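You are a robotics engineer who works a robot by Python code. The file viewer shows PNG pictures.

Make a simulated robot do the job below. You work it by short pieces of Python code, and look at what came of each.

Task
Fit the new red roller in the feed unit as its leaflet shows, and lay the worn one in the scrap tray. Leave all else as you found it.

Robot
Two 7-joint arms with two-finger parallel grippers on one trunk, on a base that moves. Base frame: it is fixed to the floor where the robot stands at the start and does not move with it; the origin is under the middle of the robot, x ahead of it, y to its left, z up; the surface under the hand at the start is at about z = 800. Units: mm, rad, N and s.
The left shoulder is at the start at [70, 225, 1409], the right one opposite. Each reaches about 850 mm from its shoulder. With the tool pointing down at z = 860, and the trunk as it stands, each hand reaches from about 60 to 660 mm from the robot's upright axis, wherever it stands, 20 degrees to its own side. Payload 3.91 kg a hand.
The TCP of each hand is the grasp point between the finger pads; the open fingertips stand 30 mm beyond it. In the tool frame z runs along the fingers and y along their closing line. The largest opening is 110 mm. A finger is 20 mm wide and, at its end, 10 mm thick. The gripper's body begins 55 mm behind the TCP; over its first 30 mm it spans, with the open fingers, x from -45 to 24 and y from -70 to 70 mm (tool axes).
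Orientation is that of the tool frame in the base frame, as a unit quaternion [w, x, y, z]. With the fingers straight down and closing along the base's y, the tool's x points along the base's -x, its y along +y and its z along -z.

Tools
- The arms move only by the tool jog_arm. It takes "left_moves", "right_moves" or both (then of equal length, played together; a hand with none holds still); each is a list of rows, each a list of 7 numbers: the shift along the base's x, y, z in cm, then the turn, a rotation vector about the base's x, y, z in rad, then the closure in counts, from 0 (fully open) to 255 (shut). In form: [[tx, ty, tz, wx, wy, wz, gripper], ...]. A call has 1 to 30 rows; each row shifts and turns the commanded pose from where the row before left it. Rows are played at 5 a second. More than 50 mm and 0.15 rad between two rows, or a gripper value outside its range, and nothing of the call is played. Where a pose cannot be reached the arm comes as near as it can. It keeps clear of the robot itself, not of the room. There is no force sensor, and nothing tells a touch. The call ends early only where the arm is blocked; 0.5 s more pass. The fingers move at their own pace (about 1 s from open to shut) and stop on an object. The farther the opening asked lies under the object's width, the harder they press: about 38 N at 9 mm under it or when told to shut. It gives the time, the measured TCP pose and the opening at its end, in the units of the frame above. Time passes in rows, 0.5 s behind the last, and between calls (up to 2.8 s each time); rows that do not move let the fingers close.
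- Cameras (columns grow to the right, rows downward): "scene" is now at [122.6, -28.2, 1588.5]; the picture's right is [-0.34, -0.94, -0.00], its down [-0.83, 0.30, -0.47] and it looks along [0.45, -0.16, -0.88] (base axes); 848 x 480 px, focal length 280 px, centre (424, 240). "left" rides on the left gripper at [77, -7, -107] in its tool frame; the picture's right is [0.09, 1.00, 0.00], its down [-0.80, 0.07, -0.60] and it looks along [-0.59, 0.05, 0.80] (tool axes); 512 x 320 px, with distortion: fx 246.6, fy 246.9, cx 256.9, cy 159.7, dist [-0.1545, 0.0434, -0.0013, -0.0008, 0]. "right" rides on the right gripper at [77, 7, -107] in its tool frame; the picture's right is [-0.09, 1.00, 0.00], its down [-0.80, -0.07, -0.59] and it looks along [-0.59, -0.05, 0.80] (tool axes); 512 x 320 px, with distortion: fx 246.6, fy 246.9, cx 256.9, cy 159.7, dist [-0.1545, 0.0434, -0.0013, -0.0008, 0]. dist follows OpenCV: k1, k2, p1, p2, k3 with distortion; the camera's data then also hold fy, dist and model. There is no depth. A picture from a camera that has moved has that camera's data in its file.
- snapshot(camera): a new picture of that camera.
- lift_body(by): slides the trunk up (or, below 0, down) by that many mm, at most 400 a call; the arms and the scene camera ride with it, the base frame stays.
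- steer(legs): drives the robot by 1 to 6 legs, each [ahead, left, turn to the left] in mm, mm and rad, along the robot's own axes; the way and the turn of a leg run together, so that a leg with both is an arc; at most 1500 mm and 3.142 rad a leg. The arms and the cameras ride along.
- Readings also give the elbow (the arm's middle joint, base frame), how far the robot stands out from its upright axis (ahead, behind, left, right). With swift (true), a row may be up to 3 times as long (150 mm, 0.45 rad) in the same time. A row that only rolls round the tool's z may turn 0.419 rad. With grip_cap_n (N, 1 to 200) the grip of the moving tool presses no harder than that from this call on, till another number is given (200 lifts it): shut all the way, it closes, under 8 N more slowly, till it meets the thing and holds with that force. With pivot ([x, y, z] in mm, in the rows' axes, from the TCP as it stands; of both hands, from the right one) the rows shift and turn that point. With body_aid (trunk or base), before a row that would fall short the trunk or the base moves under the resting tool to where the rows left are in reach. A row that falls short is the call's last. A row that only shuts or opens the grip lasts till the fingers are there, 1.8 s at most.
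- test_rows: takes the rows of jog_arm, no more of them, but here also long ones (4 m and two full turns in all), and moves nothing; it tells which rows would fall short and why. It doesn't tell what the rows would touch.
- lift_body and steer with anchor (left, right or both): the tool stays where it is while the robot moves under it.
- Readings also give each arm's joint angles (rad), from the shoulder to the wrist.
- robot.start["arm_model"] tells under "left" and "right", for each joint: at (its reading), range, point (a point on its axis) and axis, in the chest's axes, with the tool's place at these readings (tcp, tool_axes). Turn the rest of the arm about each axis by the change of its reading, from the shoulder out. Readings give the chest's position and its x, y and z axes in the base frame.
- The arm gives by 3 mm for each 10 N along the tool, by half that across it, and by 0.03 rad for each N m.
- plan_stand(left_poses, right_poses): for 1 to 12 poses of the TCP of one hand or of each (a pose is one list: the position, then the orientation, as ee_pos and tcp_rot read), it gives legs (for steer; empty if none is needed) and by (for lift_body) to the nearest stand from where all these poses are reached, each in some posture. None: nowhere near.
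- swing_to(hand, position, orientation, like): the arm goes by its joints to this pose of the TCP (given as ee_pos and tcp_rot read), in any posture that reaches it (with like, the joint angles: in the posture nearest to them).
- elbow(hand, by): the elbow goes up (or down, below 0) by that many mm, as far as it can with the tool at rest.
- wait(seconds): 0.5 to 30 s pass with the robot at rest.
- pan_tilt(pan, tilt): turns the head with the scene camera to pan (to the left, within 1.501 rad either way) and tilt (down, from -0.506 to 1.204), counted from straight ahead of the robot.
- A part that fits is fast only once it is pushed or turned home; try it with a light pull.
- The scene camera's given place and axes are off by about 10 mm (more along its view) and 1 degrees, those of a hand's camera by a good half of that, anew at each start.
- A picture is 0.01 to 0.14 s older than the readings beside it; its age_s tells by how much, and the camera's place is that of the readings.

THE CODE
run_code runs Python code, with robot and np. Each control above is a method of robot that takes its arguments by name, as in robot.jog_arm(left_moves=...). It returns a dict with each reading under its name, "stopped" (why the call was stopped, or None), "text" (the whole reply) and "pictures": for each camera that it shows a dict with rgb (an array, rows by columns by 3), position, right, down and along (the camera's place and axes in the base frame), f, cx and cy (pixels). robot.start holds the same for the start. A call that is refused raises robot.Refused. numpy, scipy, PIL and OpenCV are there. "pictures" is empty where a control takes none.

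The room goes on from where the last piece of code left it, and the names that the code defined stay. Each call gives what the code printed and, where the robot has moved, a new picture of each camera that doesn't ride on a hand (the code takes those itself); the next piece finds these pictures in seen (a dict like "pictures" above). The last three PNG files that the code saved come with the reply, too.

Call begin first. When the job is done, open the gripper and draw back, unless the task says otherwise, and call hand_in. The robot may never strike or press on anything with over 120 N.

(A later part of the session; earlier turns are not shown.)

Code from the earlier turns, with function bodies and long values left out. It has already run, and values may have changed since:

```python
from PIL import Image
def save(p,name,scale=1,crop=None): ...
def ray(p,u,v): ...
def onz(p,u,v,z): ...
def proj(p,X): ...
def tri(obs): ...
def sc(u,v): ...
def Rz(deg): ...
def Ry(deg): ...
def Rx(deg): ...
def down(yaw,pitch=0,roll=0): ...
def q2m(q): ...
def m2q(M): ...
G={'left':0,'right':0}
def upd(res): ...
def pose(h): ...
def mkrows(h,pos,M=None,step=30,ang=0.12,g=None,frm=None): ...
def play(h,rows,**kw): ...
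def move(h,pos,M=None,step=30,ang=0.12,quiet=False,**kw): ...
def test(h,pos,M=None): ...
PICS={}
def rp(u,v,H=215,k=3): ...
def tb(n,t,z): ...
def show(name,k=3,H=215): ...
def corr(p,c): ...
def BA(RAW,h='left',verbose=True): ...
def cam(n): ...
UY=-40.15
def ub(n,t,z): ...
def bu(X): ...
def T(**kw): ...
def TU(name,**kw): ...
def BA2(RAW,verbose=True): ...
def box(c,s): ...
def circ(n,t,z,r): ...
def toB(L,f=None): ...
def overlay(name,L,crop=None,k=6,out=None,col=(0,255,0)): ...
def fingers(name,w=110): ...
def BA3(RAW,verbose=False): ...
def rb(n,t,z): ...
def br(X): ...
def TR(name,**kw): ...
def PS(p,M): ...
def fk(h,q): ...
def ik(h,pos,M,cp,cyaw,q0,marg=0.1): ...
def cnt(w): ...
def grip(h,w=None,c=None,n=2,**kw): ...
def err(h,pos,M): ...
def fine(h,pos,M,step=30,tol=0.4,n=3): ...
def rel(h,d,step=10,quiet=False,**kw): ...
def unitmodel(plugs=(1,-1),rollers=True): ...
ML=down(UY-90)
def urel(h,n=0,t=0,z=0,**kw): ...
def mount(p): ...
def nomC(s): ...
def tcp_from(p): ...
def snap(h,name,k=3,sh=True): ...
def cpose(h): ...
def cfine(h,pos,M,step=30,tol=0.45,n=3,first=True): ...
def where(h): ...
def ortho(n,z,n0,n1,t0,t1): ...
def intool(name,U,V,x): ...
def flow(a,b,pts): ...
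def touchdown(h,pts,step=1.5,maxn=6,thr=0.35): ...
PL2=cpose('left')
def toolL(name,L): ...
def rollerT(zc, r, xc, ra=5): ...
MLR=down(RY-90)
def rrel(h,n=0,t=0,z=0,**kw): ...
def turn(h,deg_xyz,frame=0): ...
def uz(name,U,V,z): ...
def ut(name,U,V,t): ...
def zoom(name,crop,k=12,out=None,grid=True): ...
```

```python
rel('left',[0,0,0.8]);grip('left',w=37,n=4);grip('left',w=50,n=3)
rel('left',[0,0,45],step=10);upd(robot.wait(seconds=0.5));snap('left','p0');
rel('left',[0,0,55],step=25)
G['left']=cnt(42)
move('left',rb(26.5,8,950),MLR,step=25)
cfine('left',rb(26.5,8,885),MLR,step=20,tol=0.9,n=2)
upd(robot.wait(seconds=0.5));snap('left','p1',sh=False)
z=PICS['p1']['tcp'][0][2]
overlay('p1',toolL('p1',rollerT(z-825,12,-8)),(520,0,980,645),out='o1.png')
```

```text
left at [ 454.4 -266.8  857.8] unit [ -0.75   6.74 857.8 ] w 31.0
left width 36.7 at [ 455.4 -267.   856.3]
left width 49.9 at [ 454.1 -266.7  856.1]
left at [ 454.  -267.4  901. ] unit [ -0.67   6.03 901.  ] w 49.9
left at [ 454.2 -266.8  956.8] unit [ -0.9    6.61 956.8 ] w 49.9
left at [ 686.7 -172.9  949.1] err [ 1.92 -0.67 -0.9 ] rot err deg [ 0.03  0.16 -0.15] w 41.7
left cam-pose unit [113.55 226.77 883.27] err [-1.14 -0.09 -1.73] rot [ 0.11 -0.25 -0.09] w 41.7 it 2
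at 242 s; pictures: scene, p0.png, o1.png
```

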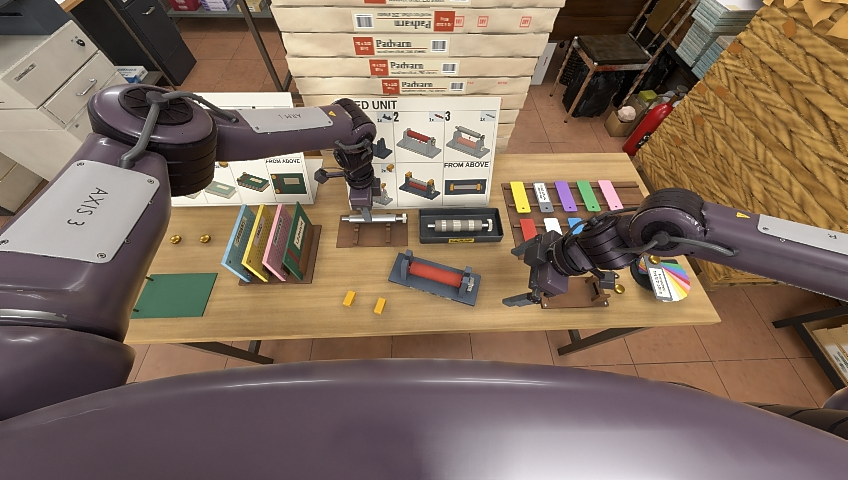

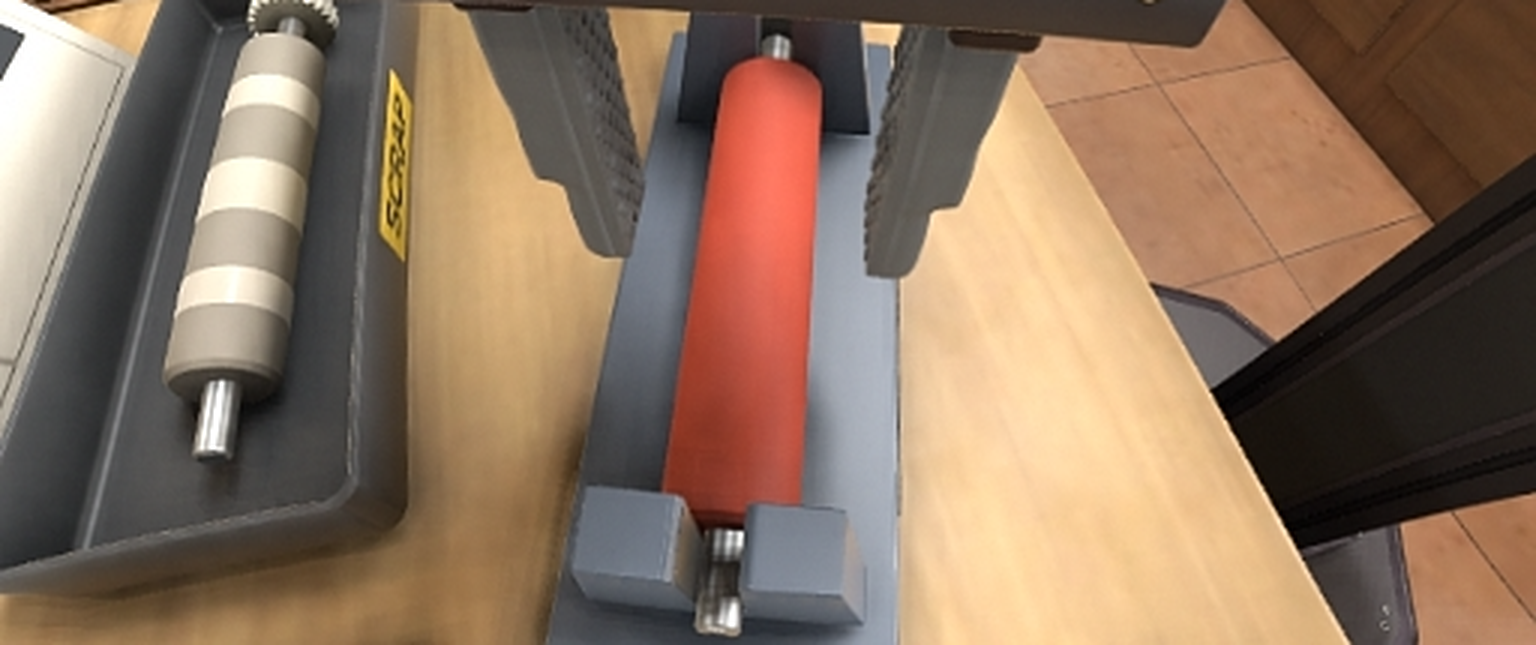

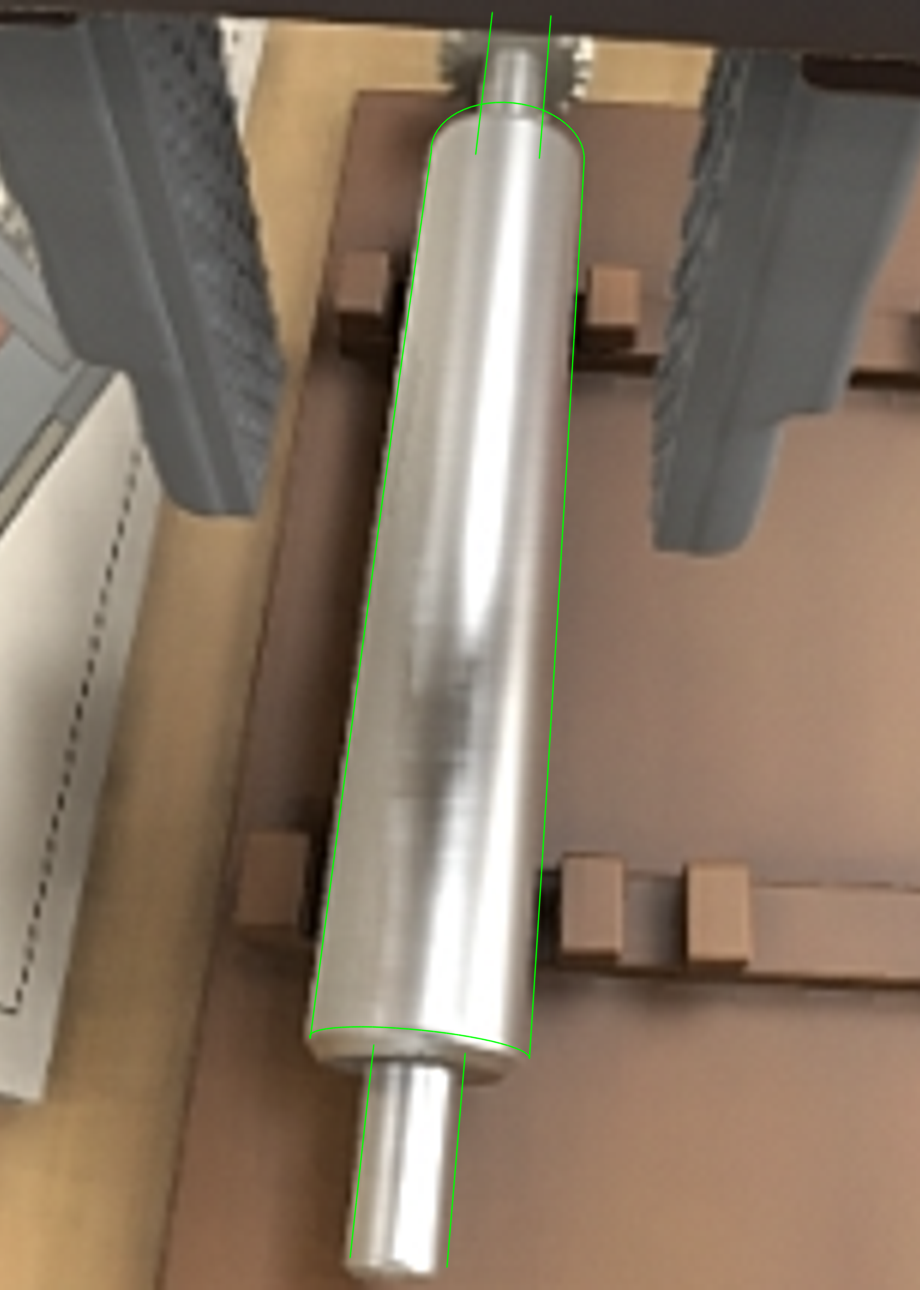

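```python
rrel('left',0,0.3,-38.5,step=10);upd(robot.wait(seconds=0.5));snap('left','p2',sh=False)
print(br(PICS['p2']['tcp'][0]),br(pose('left')[0]))
im=np.hstack([overlay('p2',toolL('p2',rollerT(20,12,-8)),(540,0,960,645)),overlay('j4',toolL('j4',rollerT(20,12,-8)),(540,0,960,645))]);Image.fromarray(im).save('o1.png')
```

```text
left at [ 682.6 -173.3  844. ] unit [113.39 225.35 844.  ] w 41.7
[ 25.82   6.99 845.54] [ 24.39   6.03 844.1 ]
at 244 s; pictures: scene, o1.png
```

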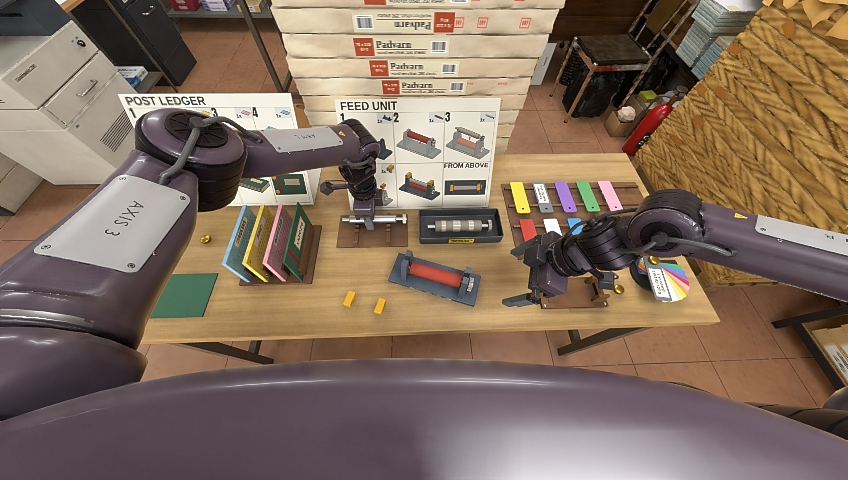

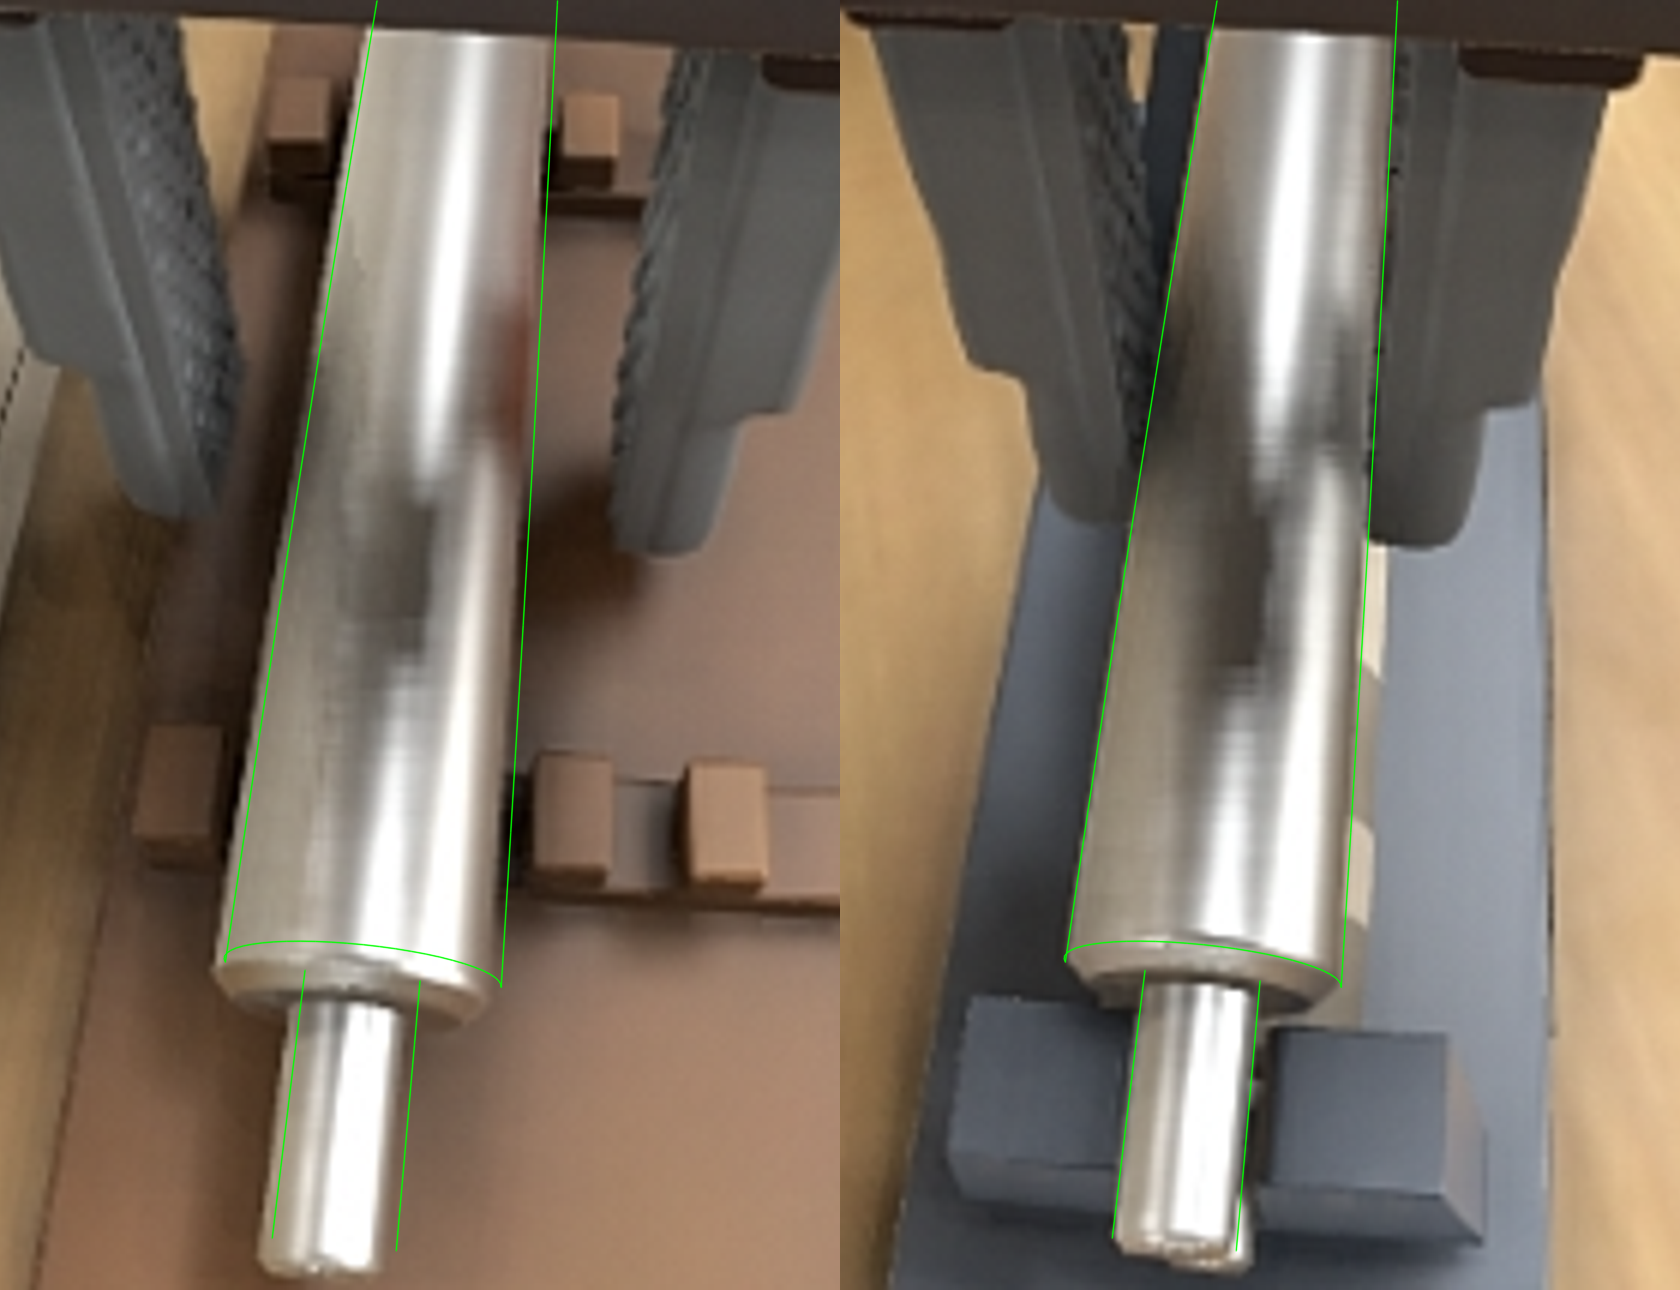

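```python
rrel('left',0.9,1.5,0)
grip('left',c=255,n=6)
rel('left',[0,0,20],step=5)
rel('left',[0,0,90],step=20)
move('left',ub(0.3,7.3,955),ML,step=25)
cfine('left',ub(0.3,7.3,925),ML,step=10,tol=0.9,n=2)
upd(robot.wait(seconds=0.5));snap('left','p3',sh=False);snap('right','p3r',sh=False)
zoom('p3',(560,440,880,645),out='o1.png');zoom('p3r',(650,110,860,410),out='o2.png')
```

```text
left at [ 683.8 -171.7  845. ] unit [113.28 227.35 845.  ] w 41.7
left width 22.9 at [ 684.3 -172.   844.6]
left at [ 681.8 -171.3  863.6] unit [111.49 226.36 863.6 ] w 22.9
left at [ 683.5 -171.   955.1] unit [112.6  227.69 955.1 ] w 22.9
left at [ 456.9 -268.3  954.4] err [ 1.34 -1.25 -0.6 ] rot err deg [-0.5   0.27  0.2 ] w 22.9
left cam-pose unit [  0.3    7.19 923.26] err [-0.07 -0.09 -1.74] rot [0.08 0.19 0.19] w 22.9 it 2
at 255 s; pictures: scene, o1.png, o2.png
```

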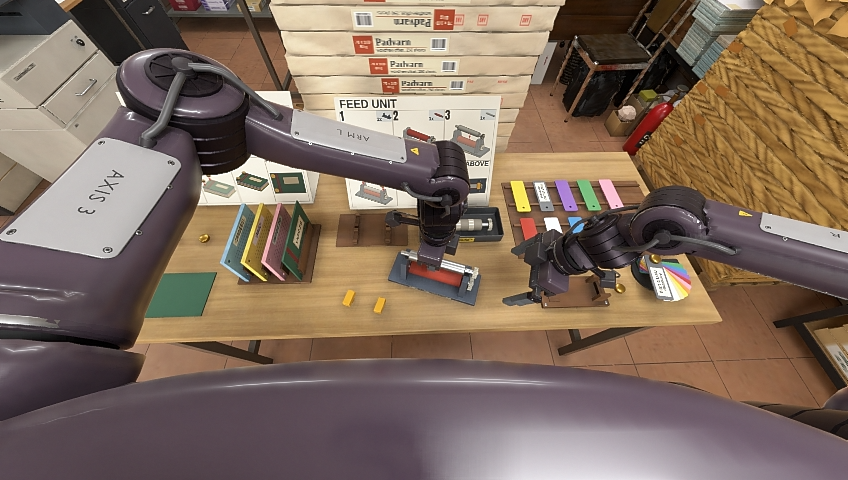

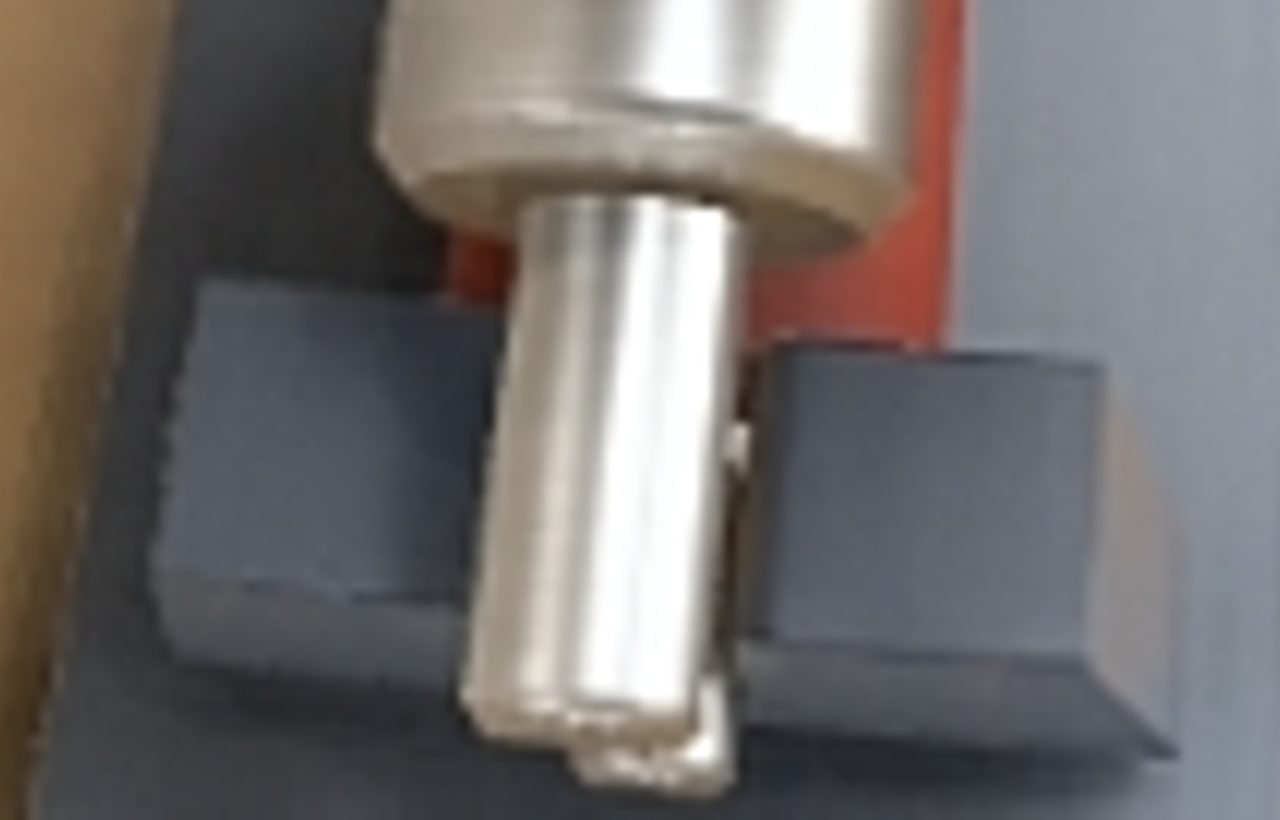

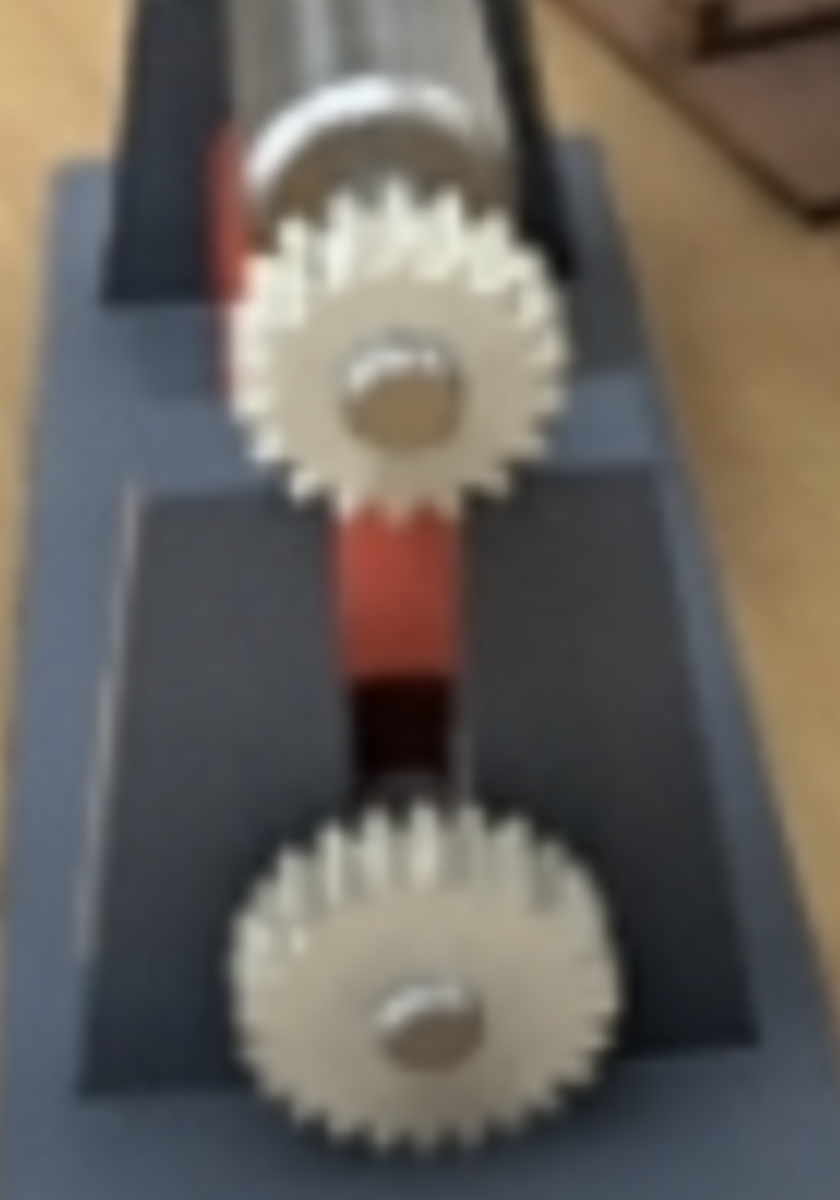

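```python
def zz(p,c=(560,440)): return (c[0]+p[0]/4,c[1]+p[1]/4)
z=PICS['p3']['tcp'][0][2]-19.5
print('post',[uz('p3',*zz(p),886) for p in [(200,282),(1104,365),(150,575),(1088,660)]])
print('axle',[uz('p3',*zz(p),z) for p in [(520,200),(748,215),(465,700),(700,720)]])
print('gear axle',ut('p3r',*zz((402,400),(650,110)),-98))
urel('left',0,-0.3,-10,step=3);upd(robot.wait(seconds=0.5));where('left');snap('left','p4',sh=False);snap('right','p4r',sh=False)
zoom('p4',(560,440,880,645),out='o1.png');zoom('p4r',(650,110,860,410),out='o2.png')
```

```text
post [array([ 22.2 ,  67.19, 886.  ]), array([-21.37,  66.97, 886.  ]), array([ 22.19,  80.57, 886.  ]), array([-21.17,  80.08, 886.  ])]
axle [array([  5.38,  65.12, 903.75]), array([ -4.43,  64.83, 903.75]), array([  5.05,  85.04, 903.75]), array([ -4.39,  84.86, 903.75])]
gear axle [  0.68 -98.   903.6 ]
left at [ 456.2 -267.6  913.7] unit [  1.14   7.29 913.7 ] w 22.9
left cam-pose [ 456.23 -267.43  914.84] unit [  1.06   7.45 914.84] tilt(unit axes) [-0.12  0.15  0.13] w 22.9
at 256 s; pictures: scene, o1.png, o2.png
```

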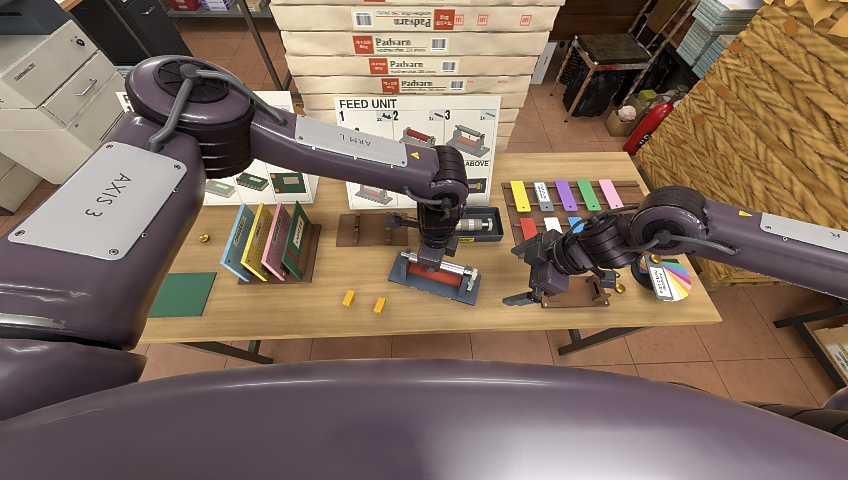

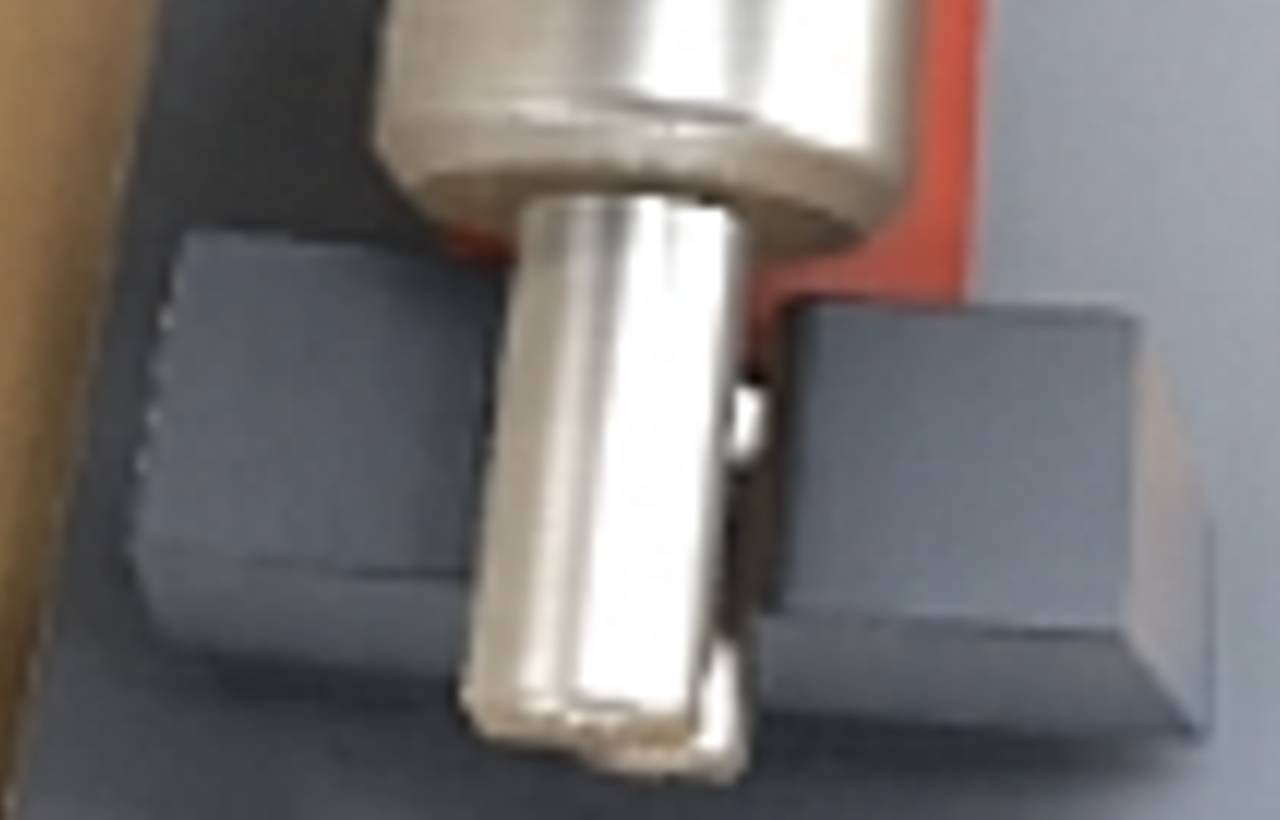

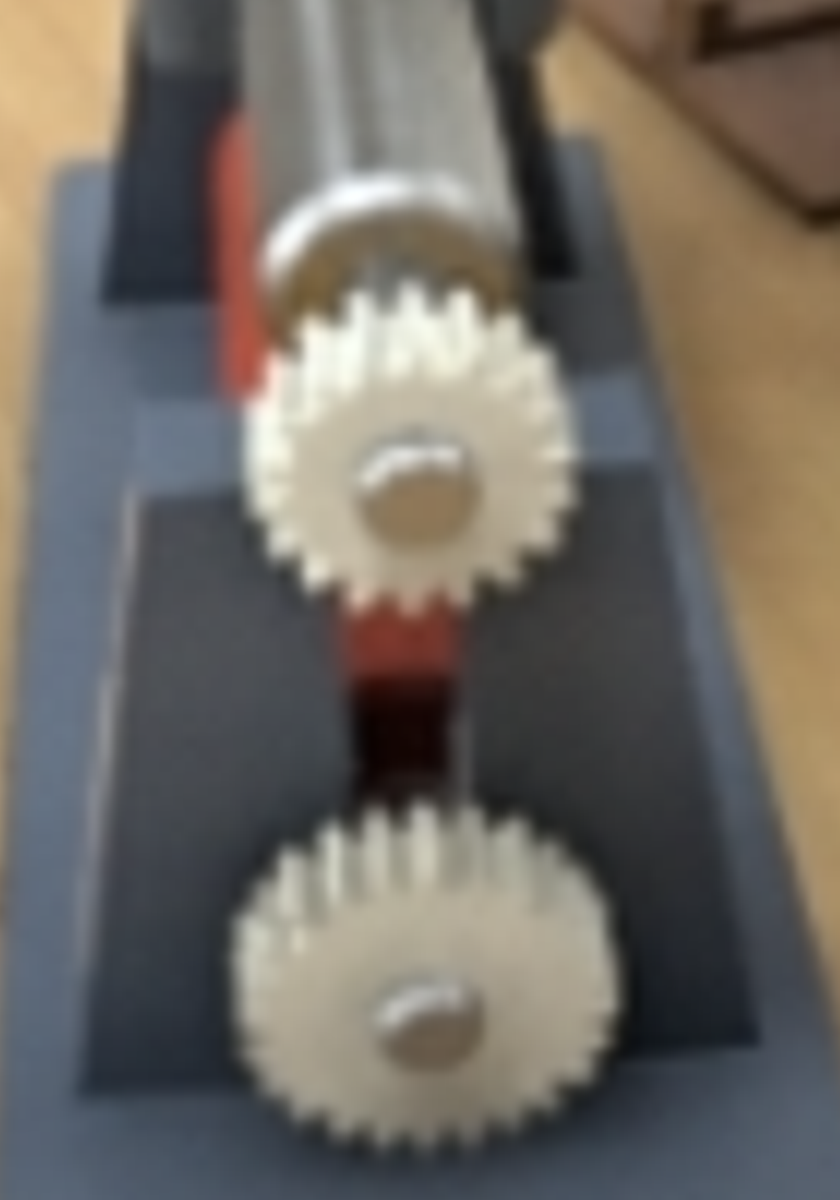

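```python
urel('left',-0.7,-0.7,0)
urel('left',0,0,-13,step=2);upd(robot.wait(seconds=0.5));where('left')
snap('right','p5r',sh=False);print(flow('n4r','p5r',[(648,465),(875,448),(550,150)]).ravel())
snap('left','p5',sh=False)
zoom('p5',(560,440,880,645),out='o1.png');zoom('p5r',(650,110,860,410),out='o2.png')
```

```text
left at [ 454.1 -266.   913.6] unit [ -1.49   7.16 913.6 ] w 22.9
left at [ 454.5 -267.5  899.4] unit [ -0.22   6.27 899.4 ] w 22.9
left cam-pose [ 456.81 -266.64  899.44] unit [  0.99   8.42 899.44] tilt(unit axes) [-0.11  0.08  0.19] w 22.9
[ 0.01  0.01 -0.11 -0.09  0.11 -0.18]
at 259 s; pictures: scene, o1.png, o2.png
```

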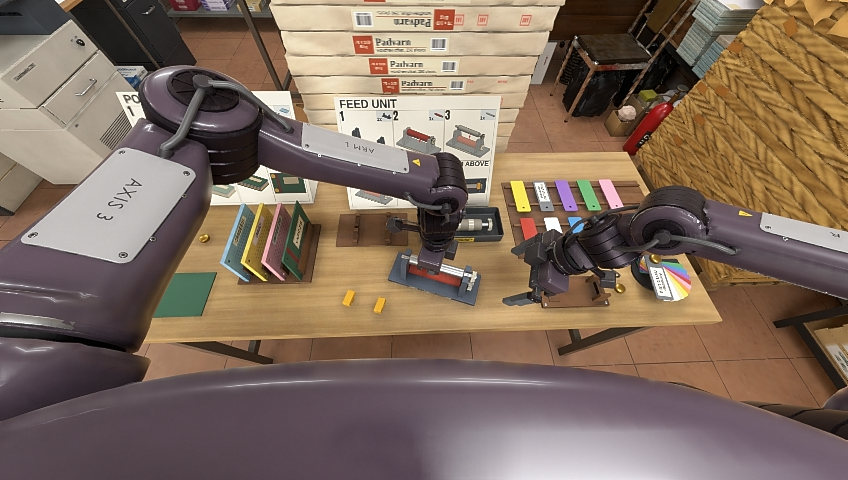

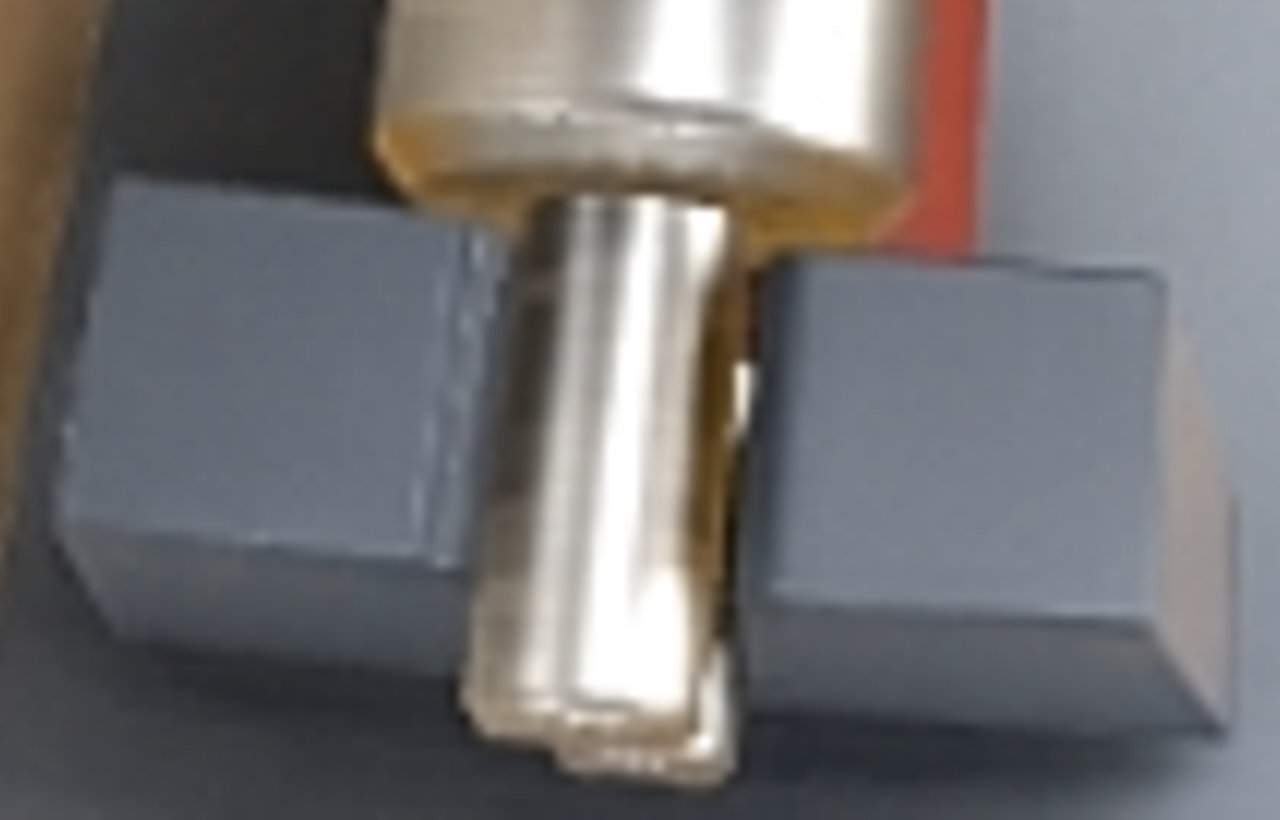

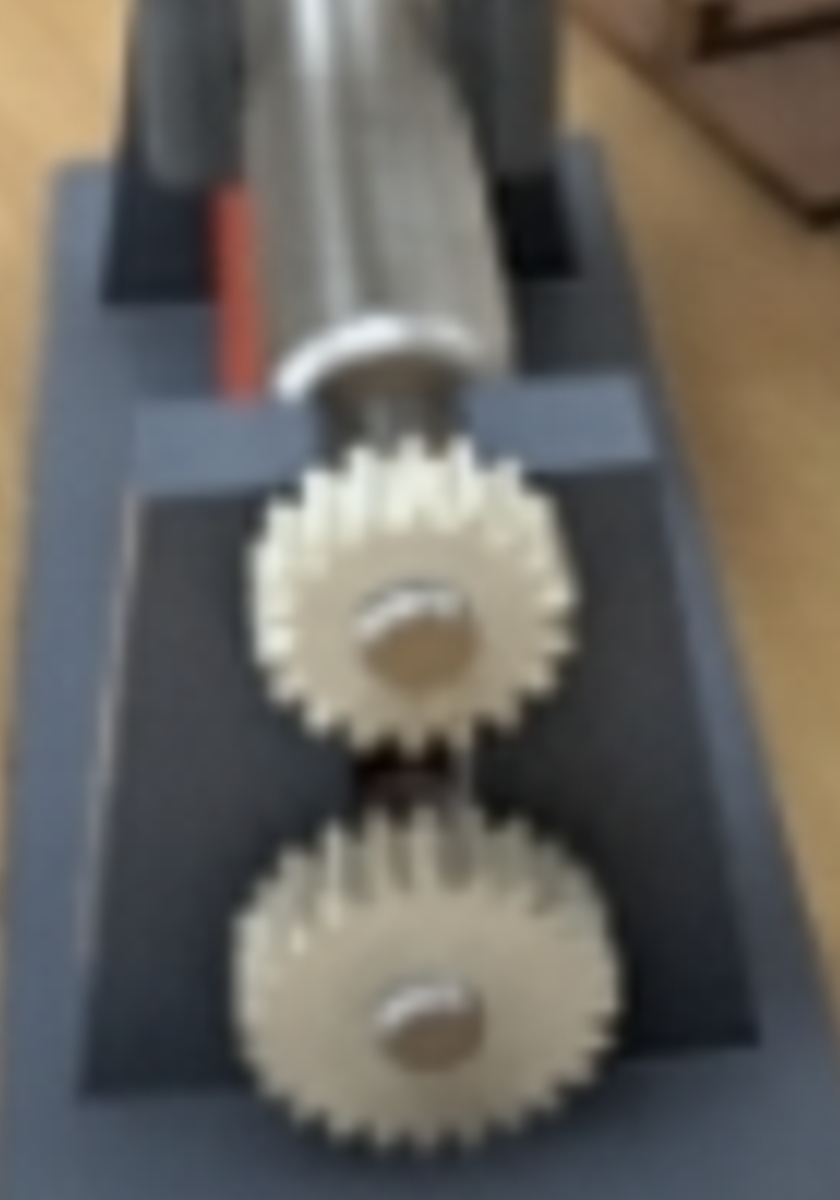

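```python
urel('left',-0.2,0,-10,step=2);upd(robot.wait(seconds=0.5));where('left')
print(touchdown('left',[(578,478),(858,500),(175,440),(375,200),(200,130)],step=1.3,maxn=7,thr=0.45))
snap('right','p6r',sh=False);snap('left','p6')
Image.fromarray(np.hstack([zoom('p6r',(660,180,860,420)),zoom('j1r',(660,180,860,420))])).save('o2.png')
```

```text
left at [ 454.2 -266.8  889.8] unit [ -0.9    6.61 889.8 ] w 22.9
left cam-pose [ 455.25 -266.94  890.44] unit [ -0.     7.18 890.44] tilt(unit axes) [-0.12  0.14  0.13] w 22.9
888.3 887.8 [-1.69 -3.05  2.15 -2.24 -3.36 -2.49 -1.78 -2.94 -2.37 -3.42] 3.67
888.6 888.3 [-0.77 -1.39  0.76 -1.56 -1.36 -0.88 -0.66 -1.44 -1.23 -1.45] 1.69
887.1 886.2 [-1.9  -2.96  1.71 -2.12 -4.   -2.16 -2.29 -3.08 -2.81 -3.5 ] 3.82
886.4 884.9 [-1.38 -1.34  0.53 -2.16 -1.17 -0.94 -0.58 -1.67 -1.25 -1.36] 1.85
885.3 884.7 [ 0.8   1.88  3.35  1.72  0.25  0.92  0.2  -0.8  -0.45 -1.09] 1.75
885.3 884.7 [-0.47  0.06 -2.9  -0.48 -0.09 -0.12 -0.38  0.28 -0.03  0.46] 0.9
True
at 267 s; pictures: scene, p6.png, o2.png
```

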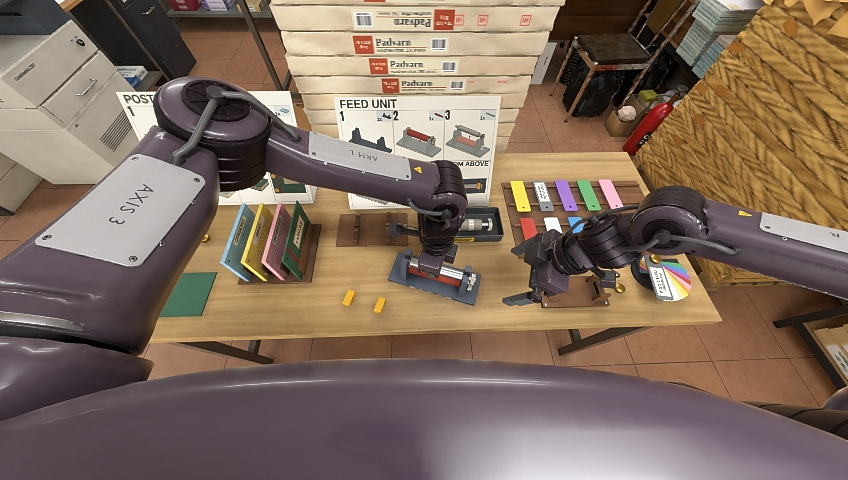

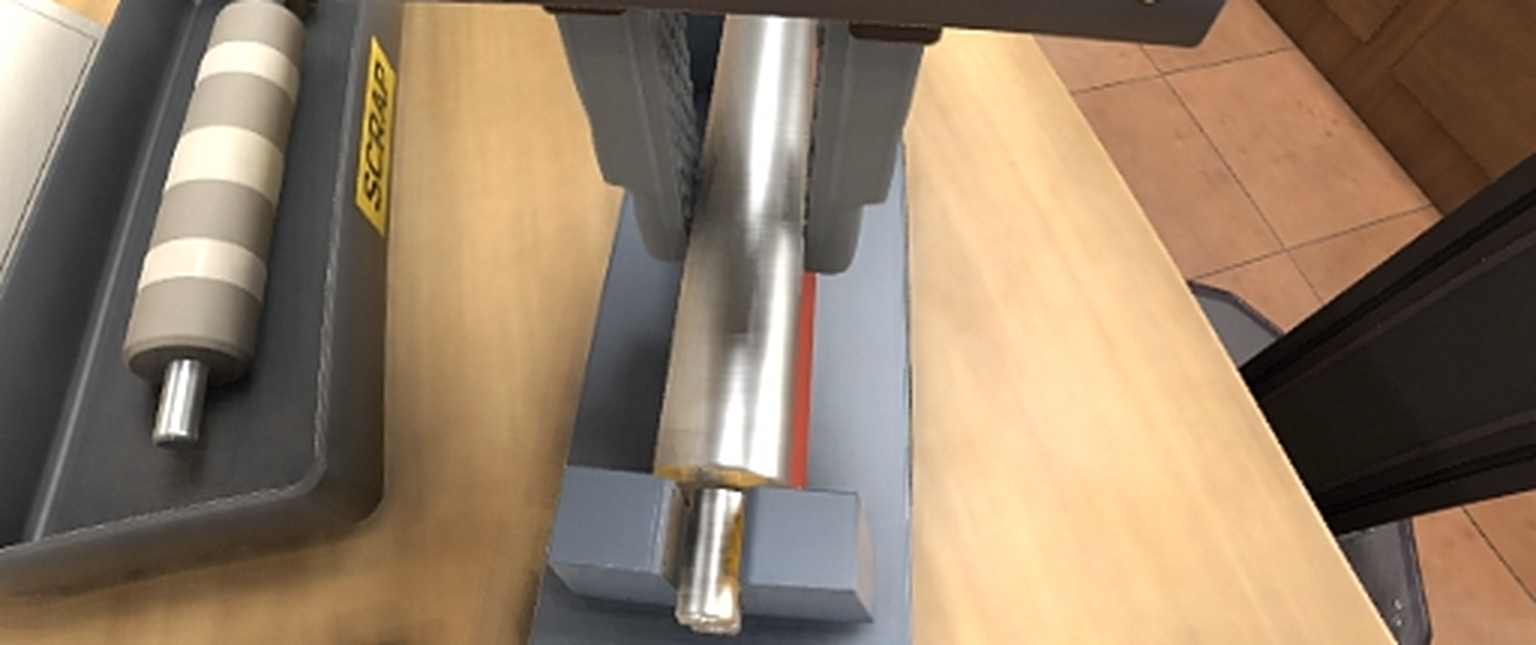

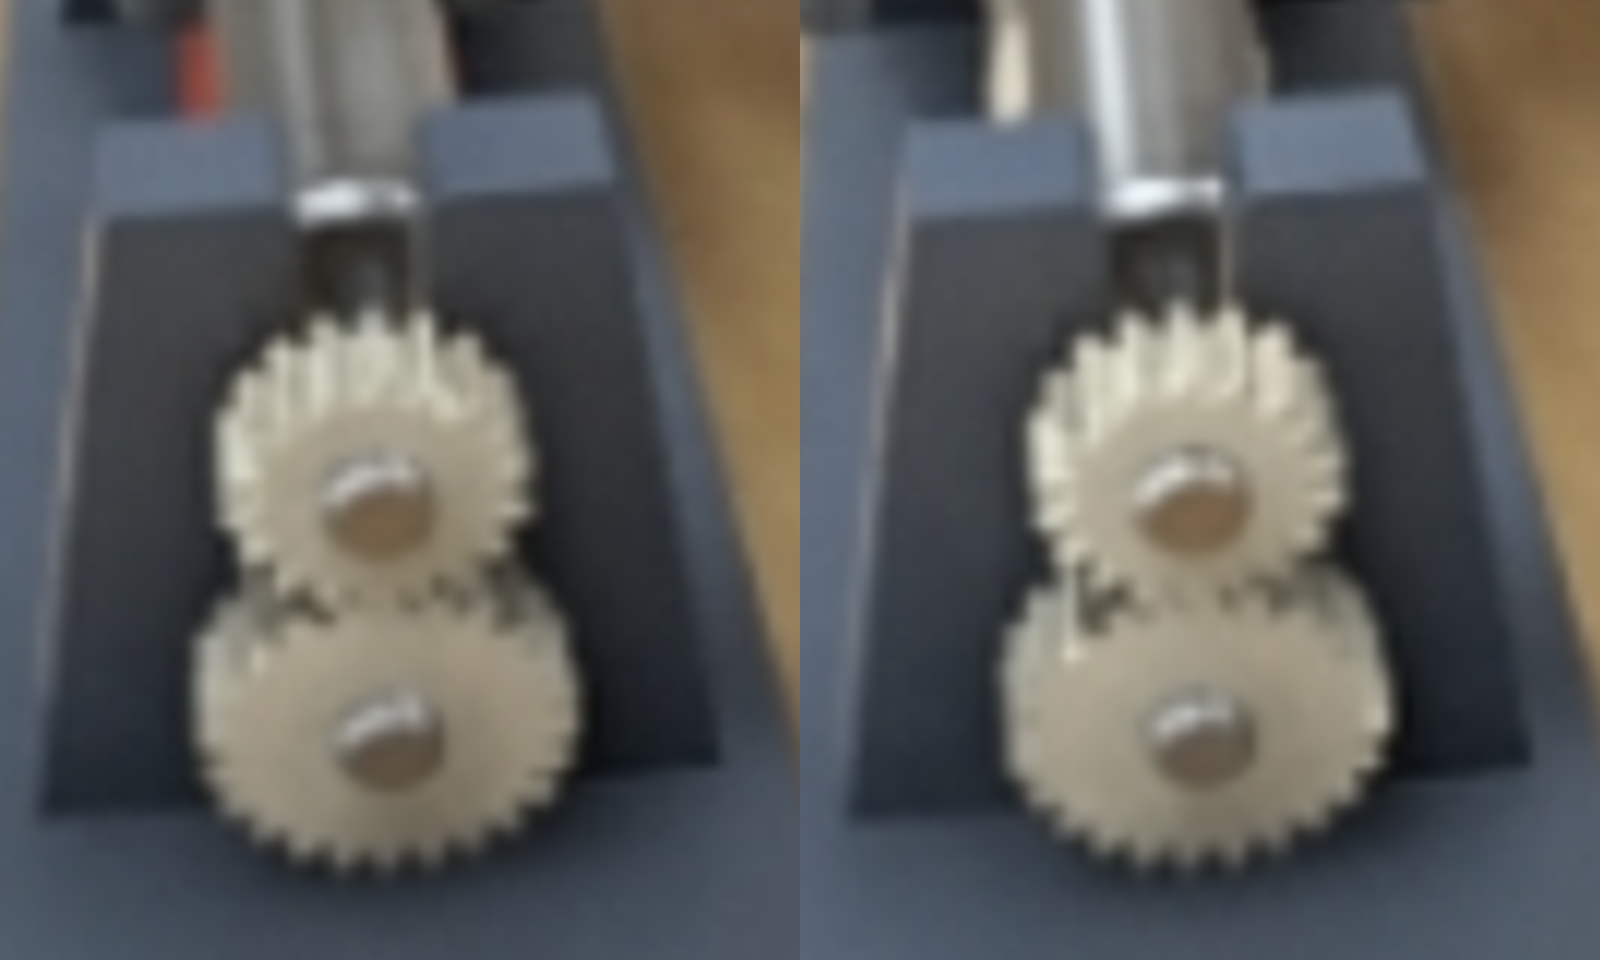

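```python
rel('left',[0,0,1.8]);grip('left',w=29,n=4);grip('left',w=56,n=3)
rel('left',[0,0,40],step=10);upd(robot.wait(seconds=0.5));snap('left','q0')
rel('left',[0,0,40],step=20)
move('right',ub(0,-270,1000),down(UY+90,20))
P2=PL2[0].copy();print(bu(P2))
move('left',[P2[0],P2[1],960],ML,step=25)
cfine('left',[P2[0],P2[1],880],ML,step=20,tol=0.9,n=2)
rel('left',[0,0,-30.5],step=8);upd(robot.wait(seconds=0.5));where('left');snap('left','q1')
pp=[(672,175),(832,180),(668,262),(828,270)]
Image.fromarray(np.hstack([zoom('q1',(640,140,860,320)),zoom('i1',(640,140,860,320))])).save('o2.png')
print(flow('i1','q1',pp).ravel())
```

```text
left at [ 454.2 -266.3  884.7] unit [ -1.22   7.   884.7 ] w 22.9
left width 29.1 at [ 455.6 -267.   883.5]
left width 56.1 at [ 455.6 -267.   883.8]
left at [ 454.2 -266.8  924.9] unit [ -0.9    6.61 924.9 ] w 56.1
left at [ 454.8 -266.7  964.6] unit [ -0.51   7.08 964.6 ] w 56.1
right at [ 276.6 -477.3  999.6] err [ 0.07  1.51 -0.4 ] rot err deg [ 0.32 -0.27 -0.47] w 110.0
[-115.14  103.61  850.06]
left at [ 428.9 -119.6  957.9] err [-0.52 -0.6  -2.1 ] rot err deg [-0.31 -0.14  0.2 ] w 56.1
left cam-pose unit [-114.8   104.75  879.88] err [ 0.99  0.65 -0.12] rot [0.14 0.05 0.23] w 56.1 it 2
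left at [ 427.9 -118.8  849.4] unit [-116.43  102.78  849.4 ] w 56.1
left cam-pose [ 429.24 -118.63  849.38] unit [-115.52  103.78  849.38] tilt(unit axes) [ 0.21  0.25 -0.01] w 56.1
[-1.44  4.66 -2.15  5.5  -3.66  5.88 -2.47  6.67]
at 280 s; pictures: scene, q0.png, q1.png, o2.png
```

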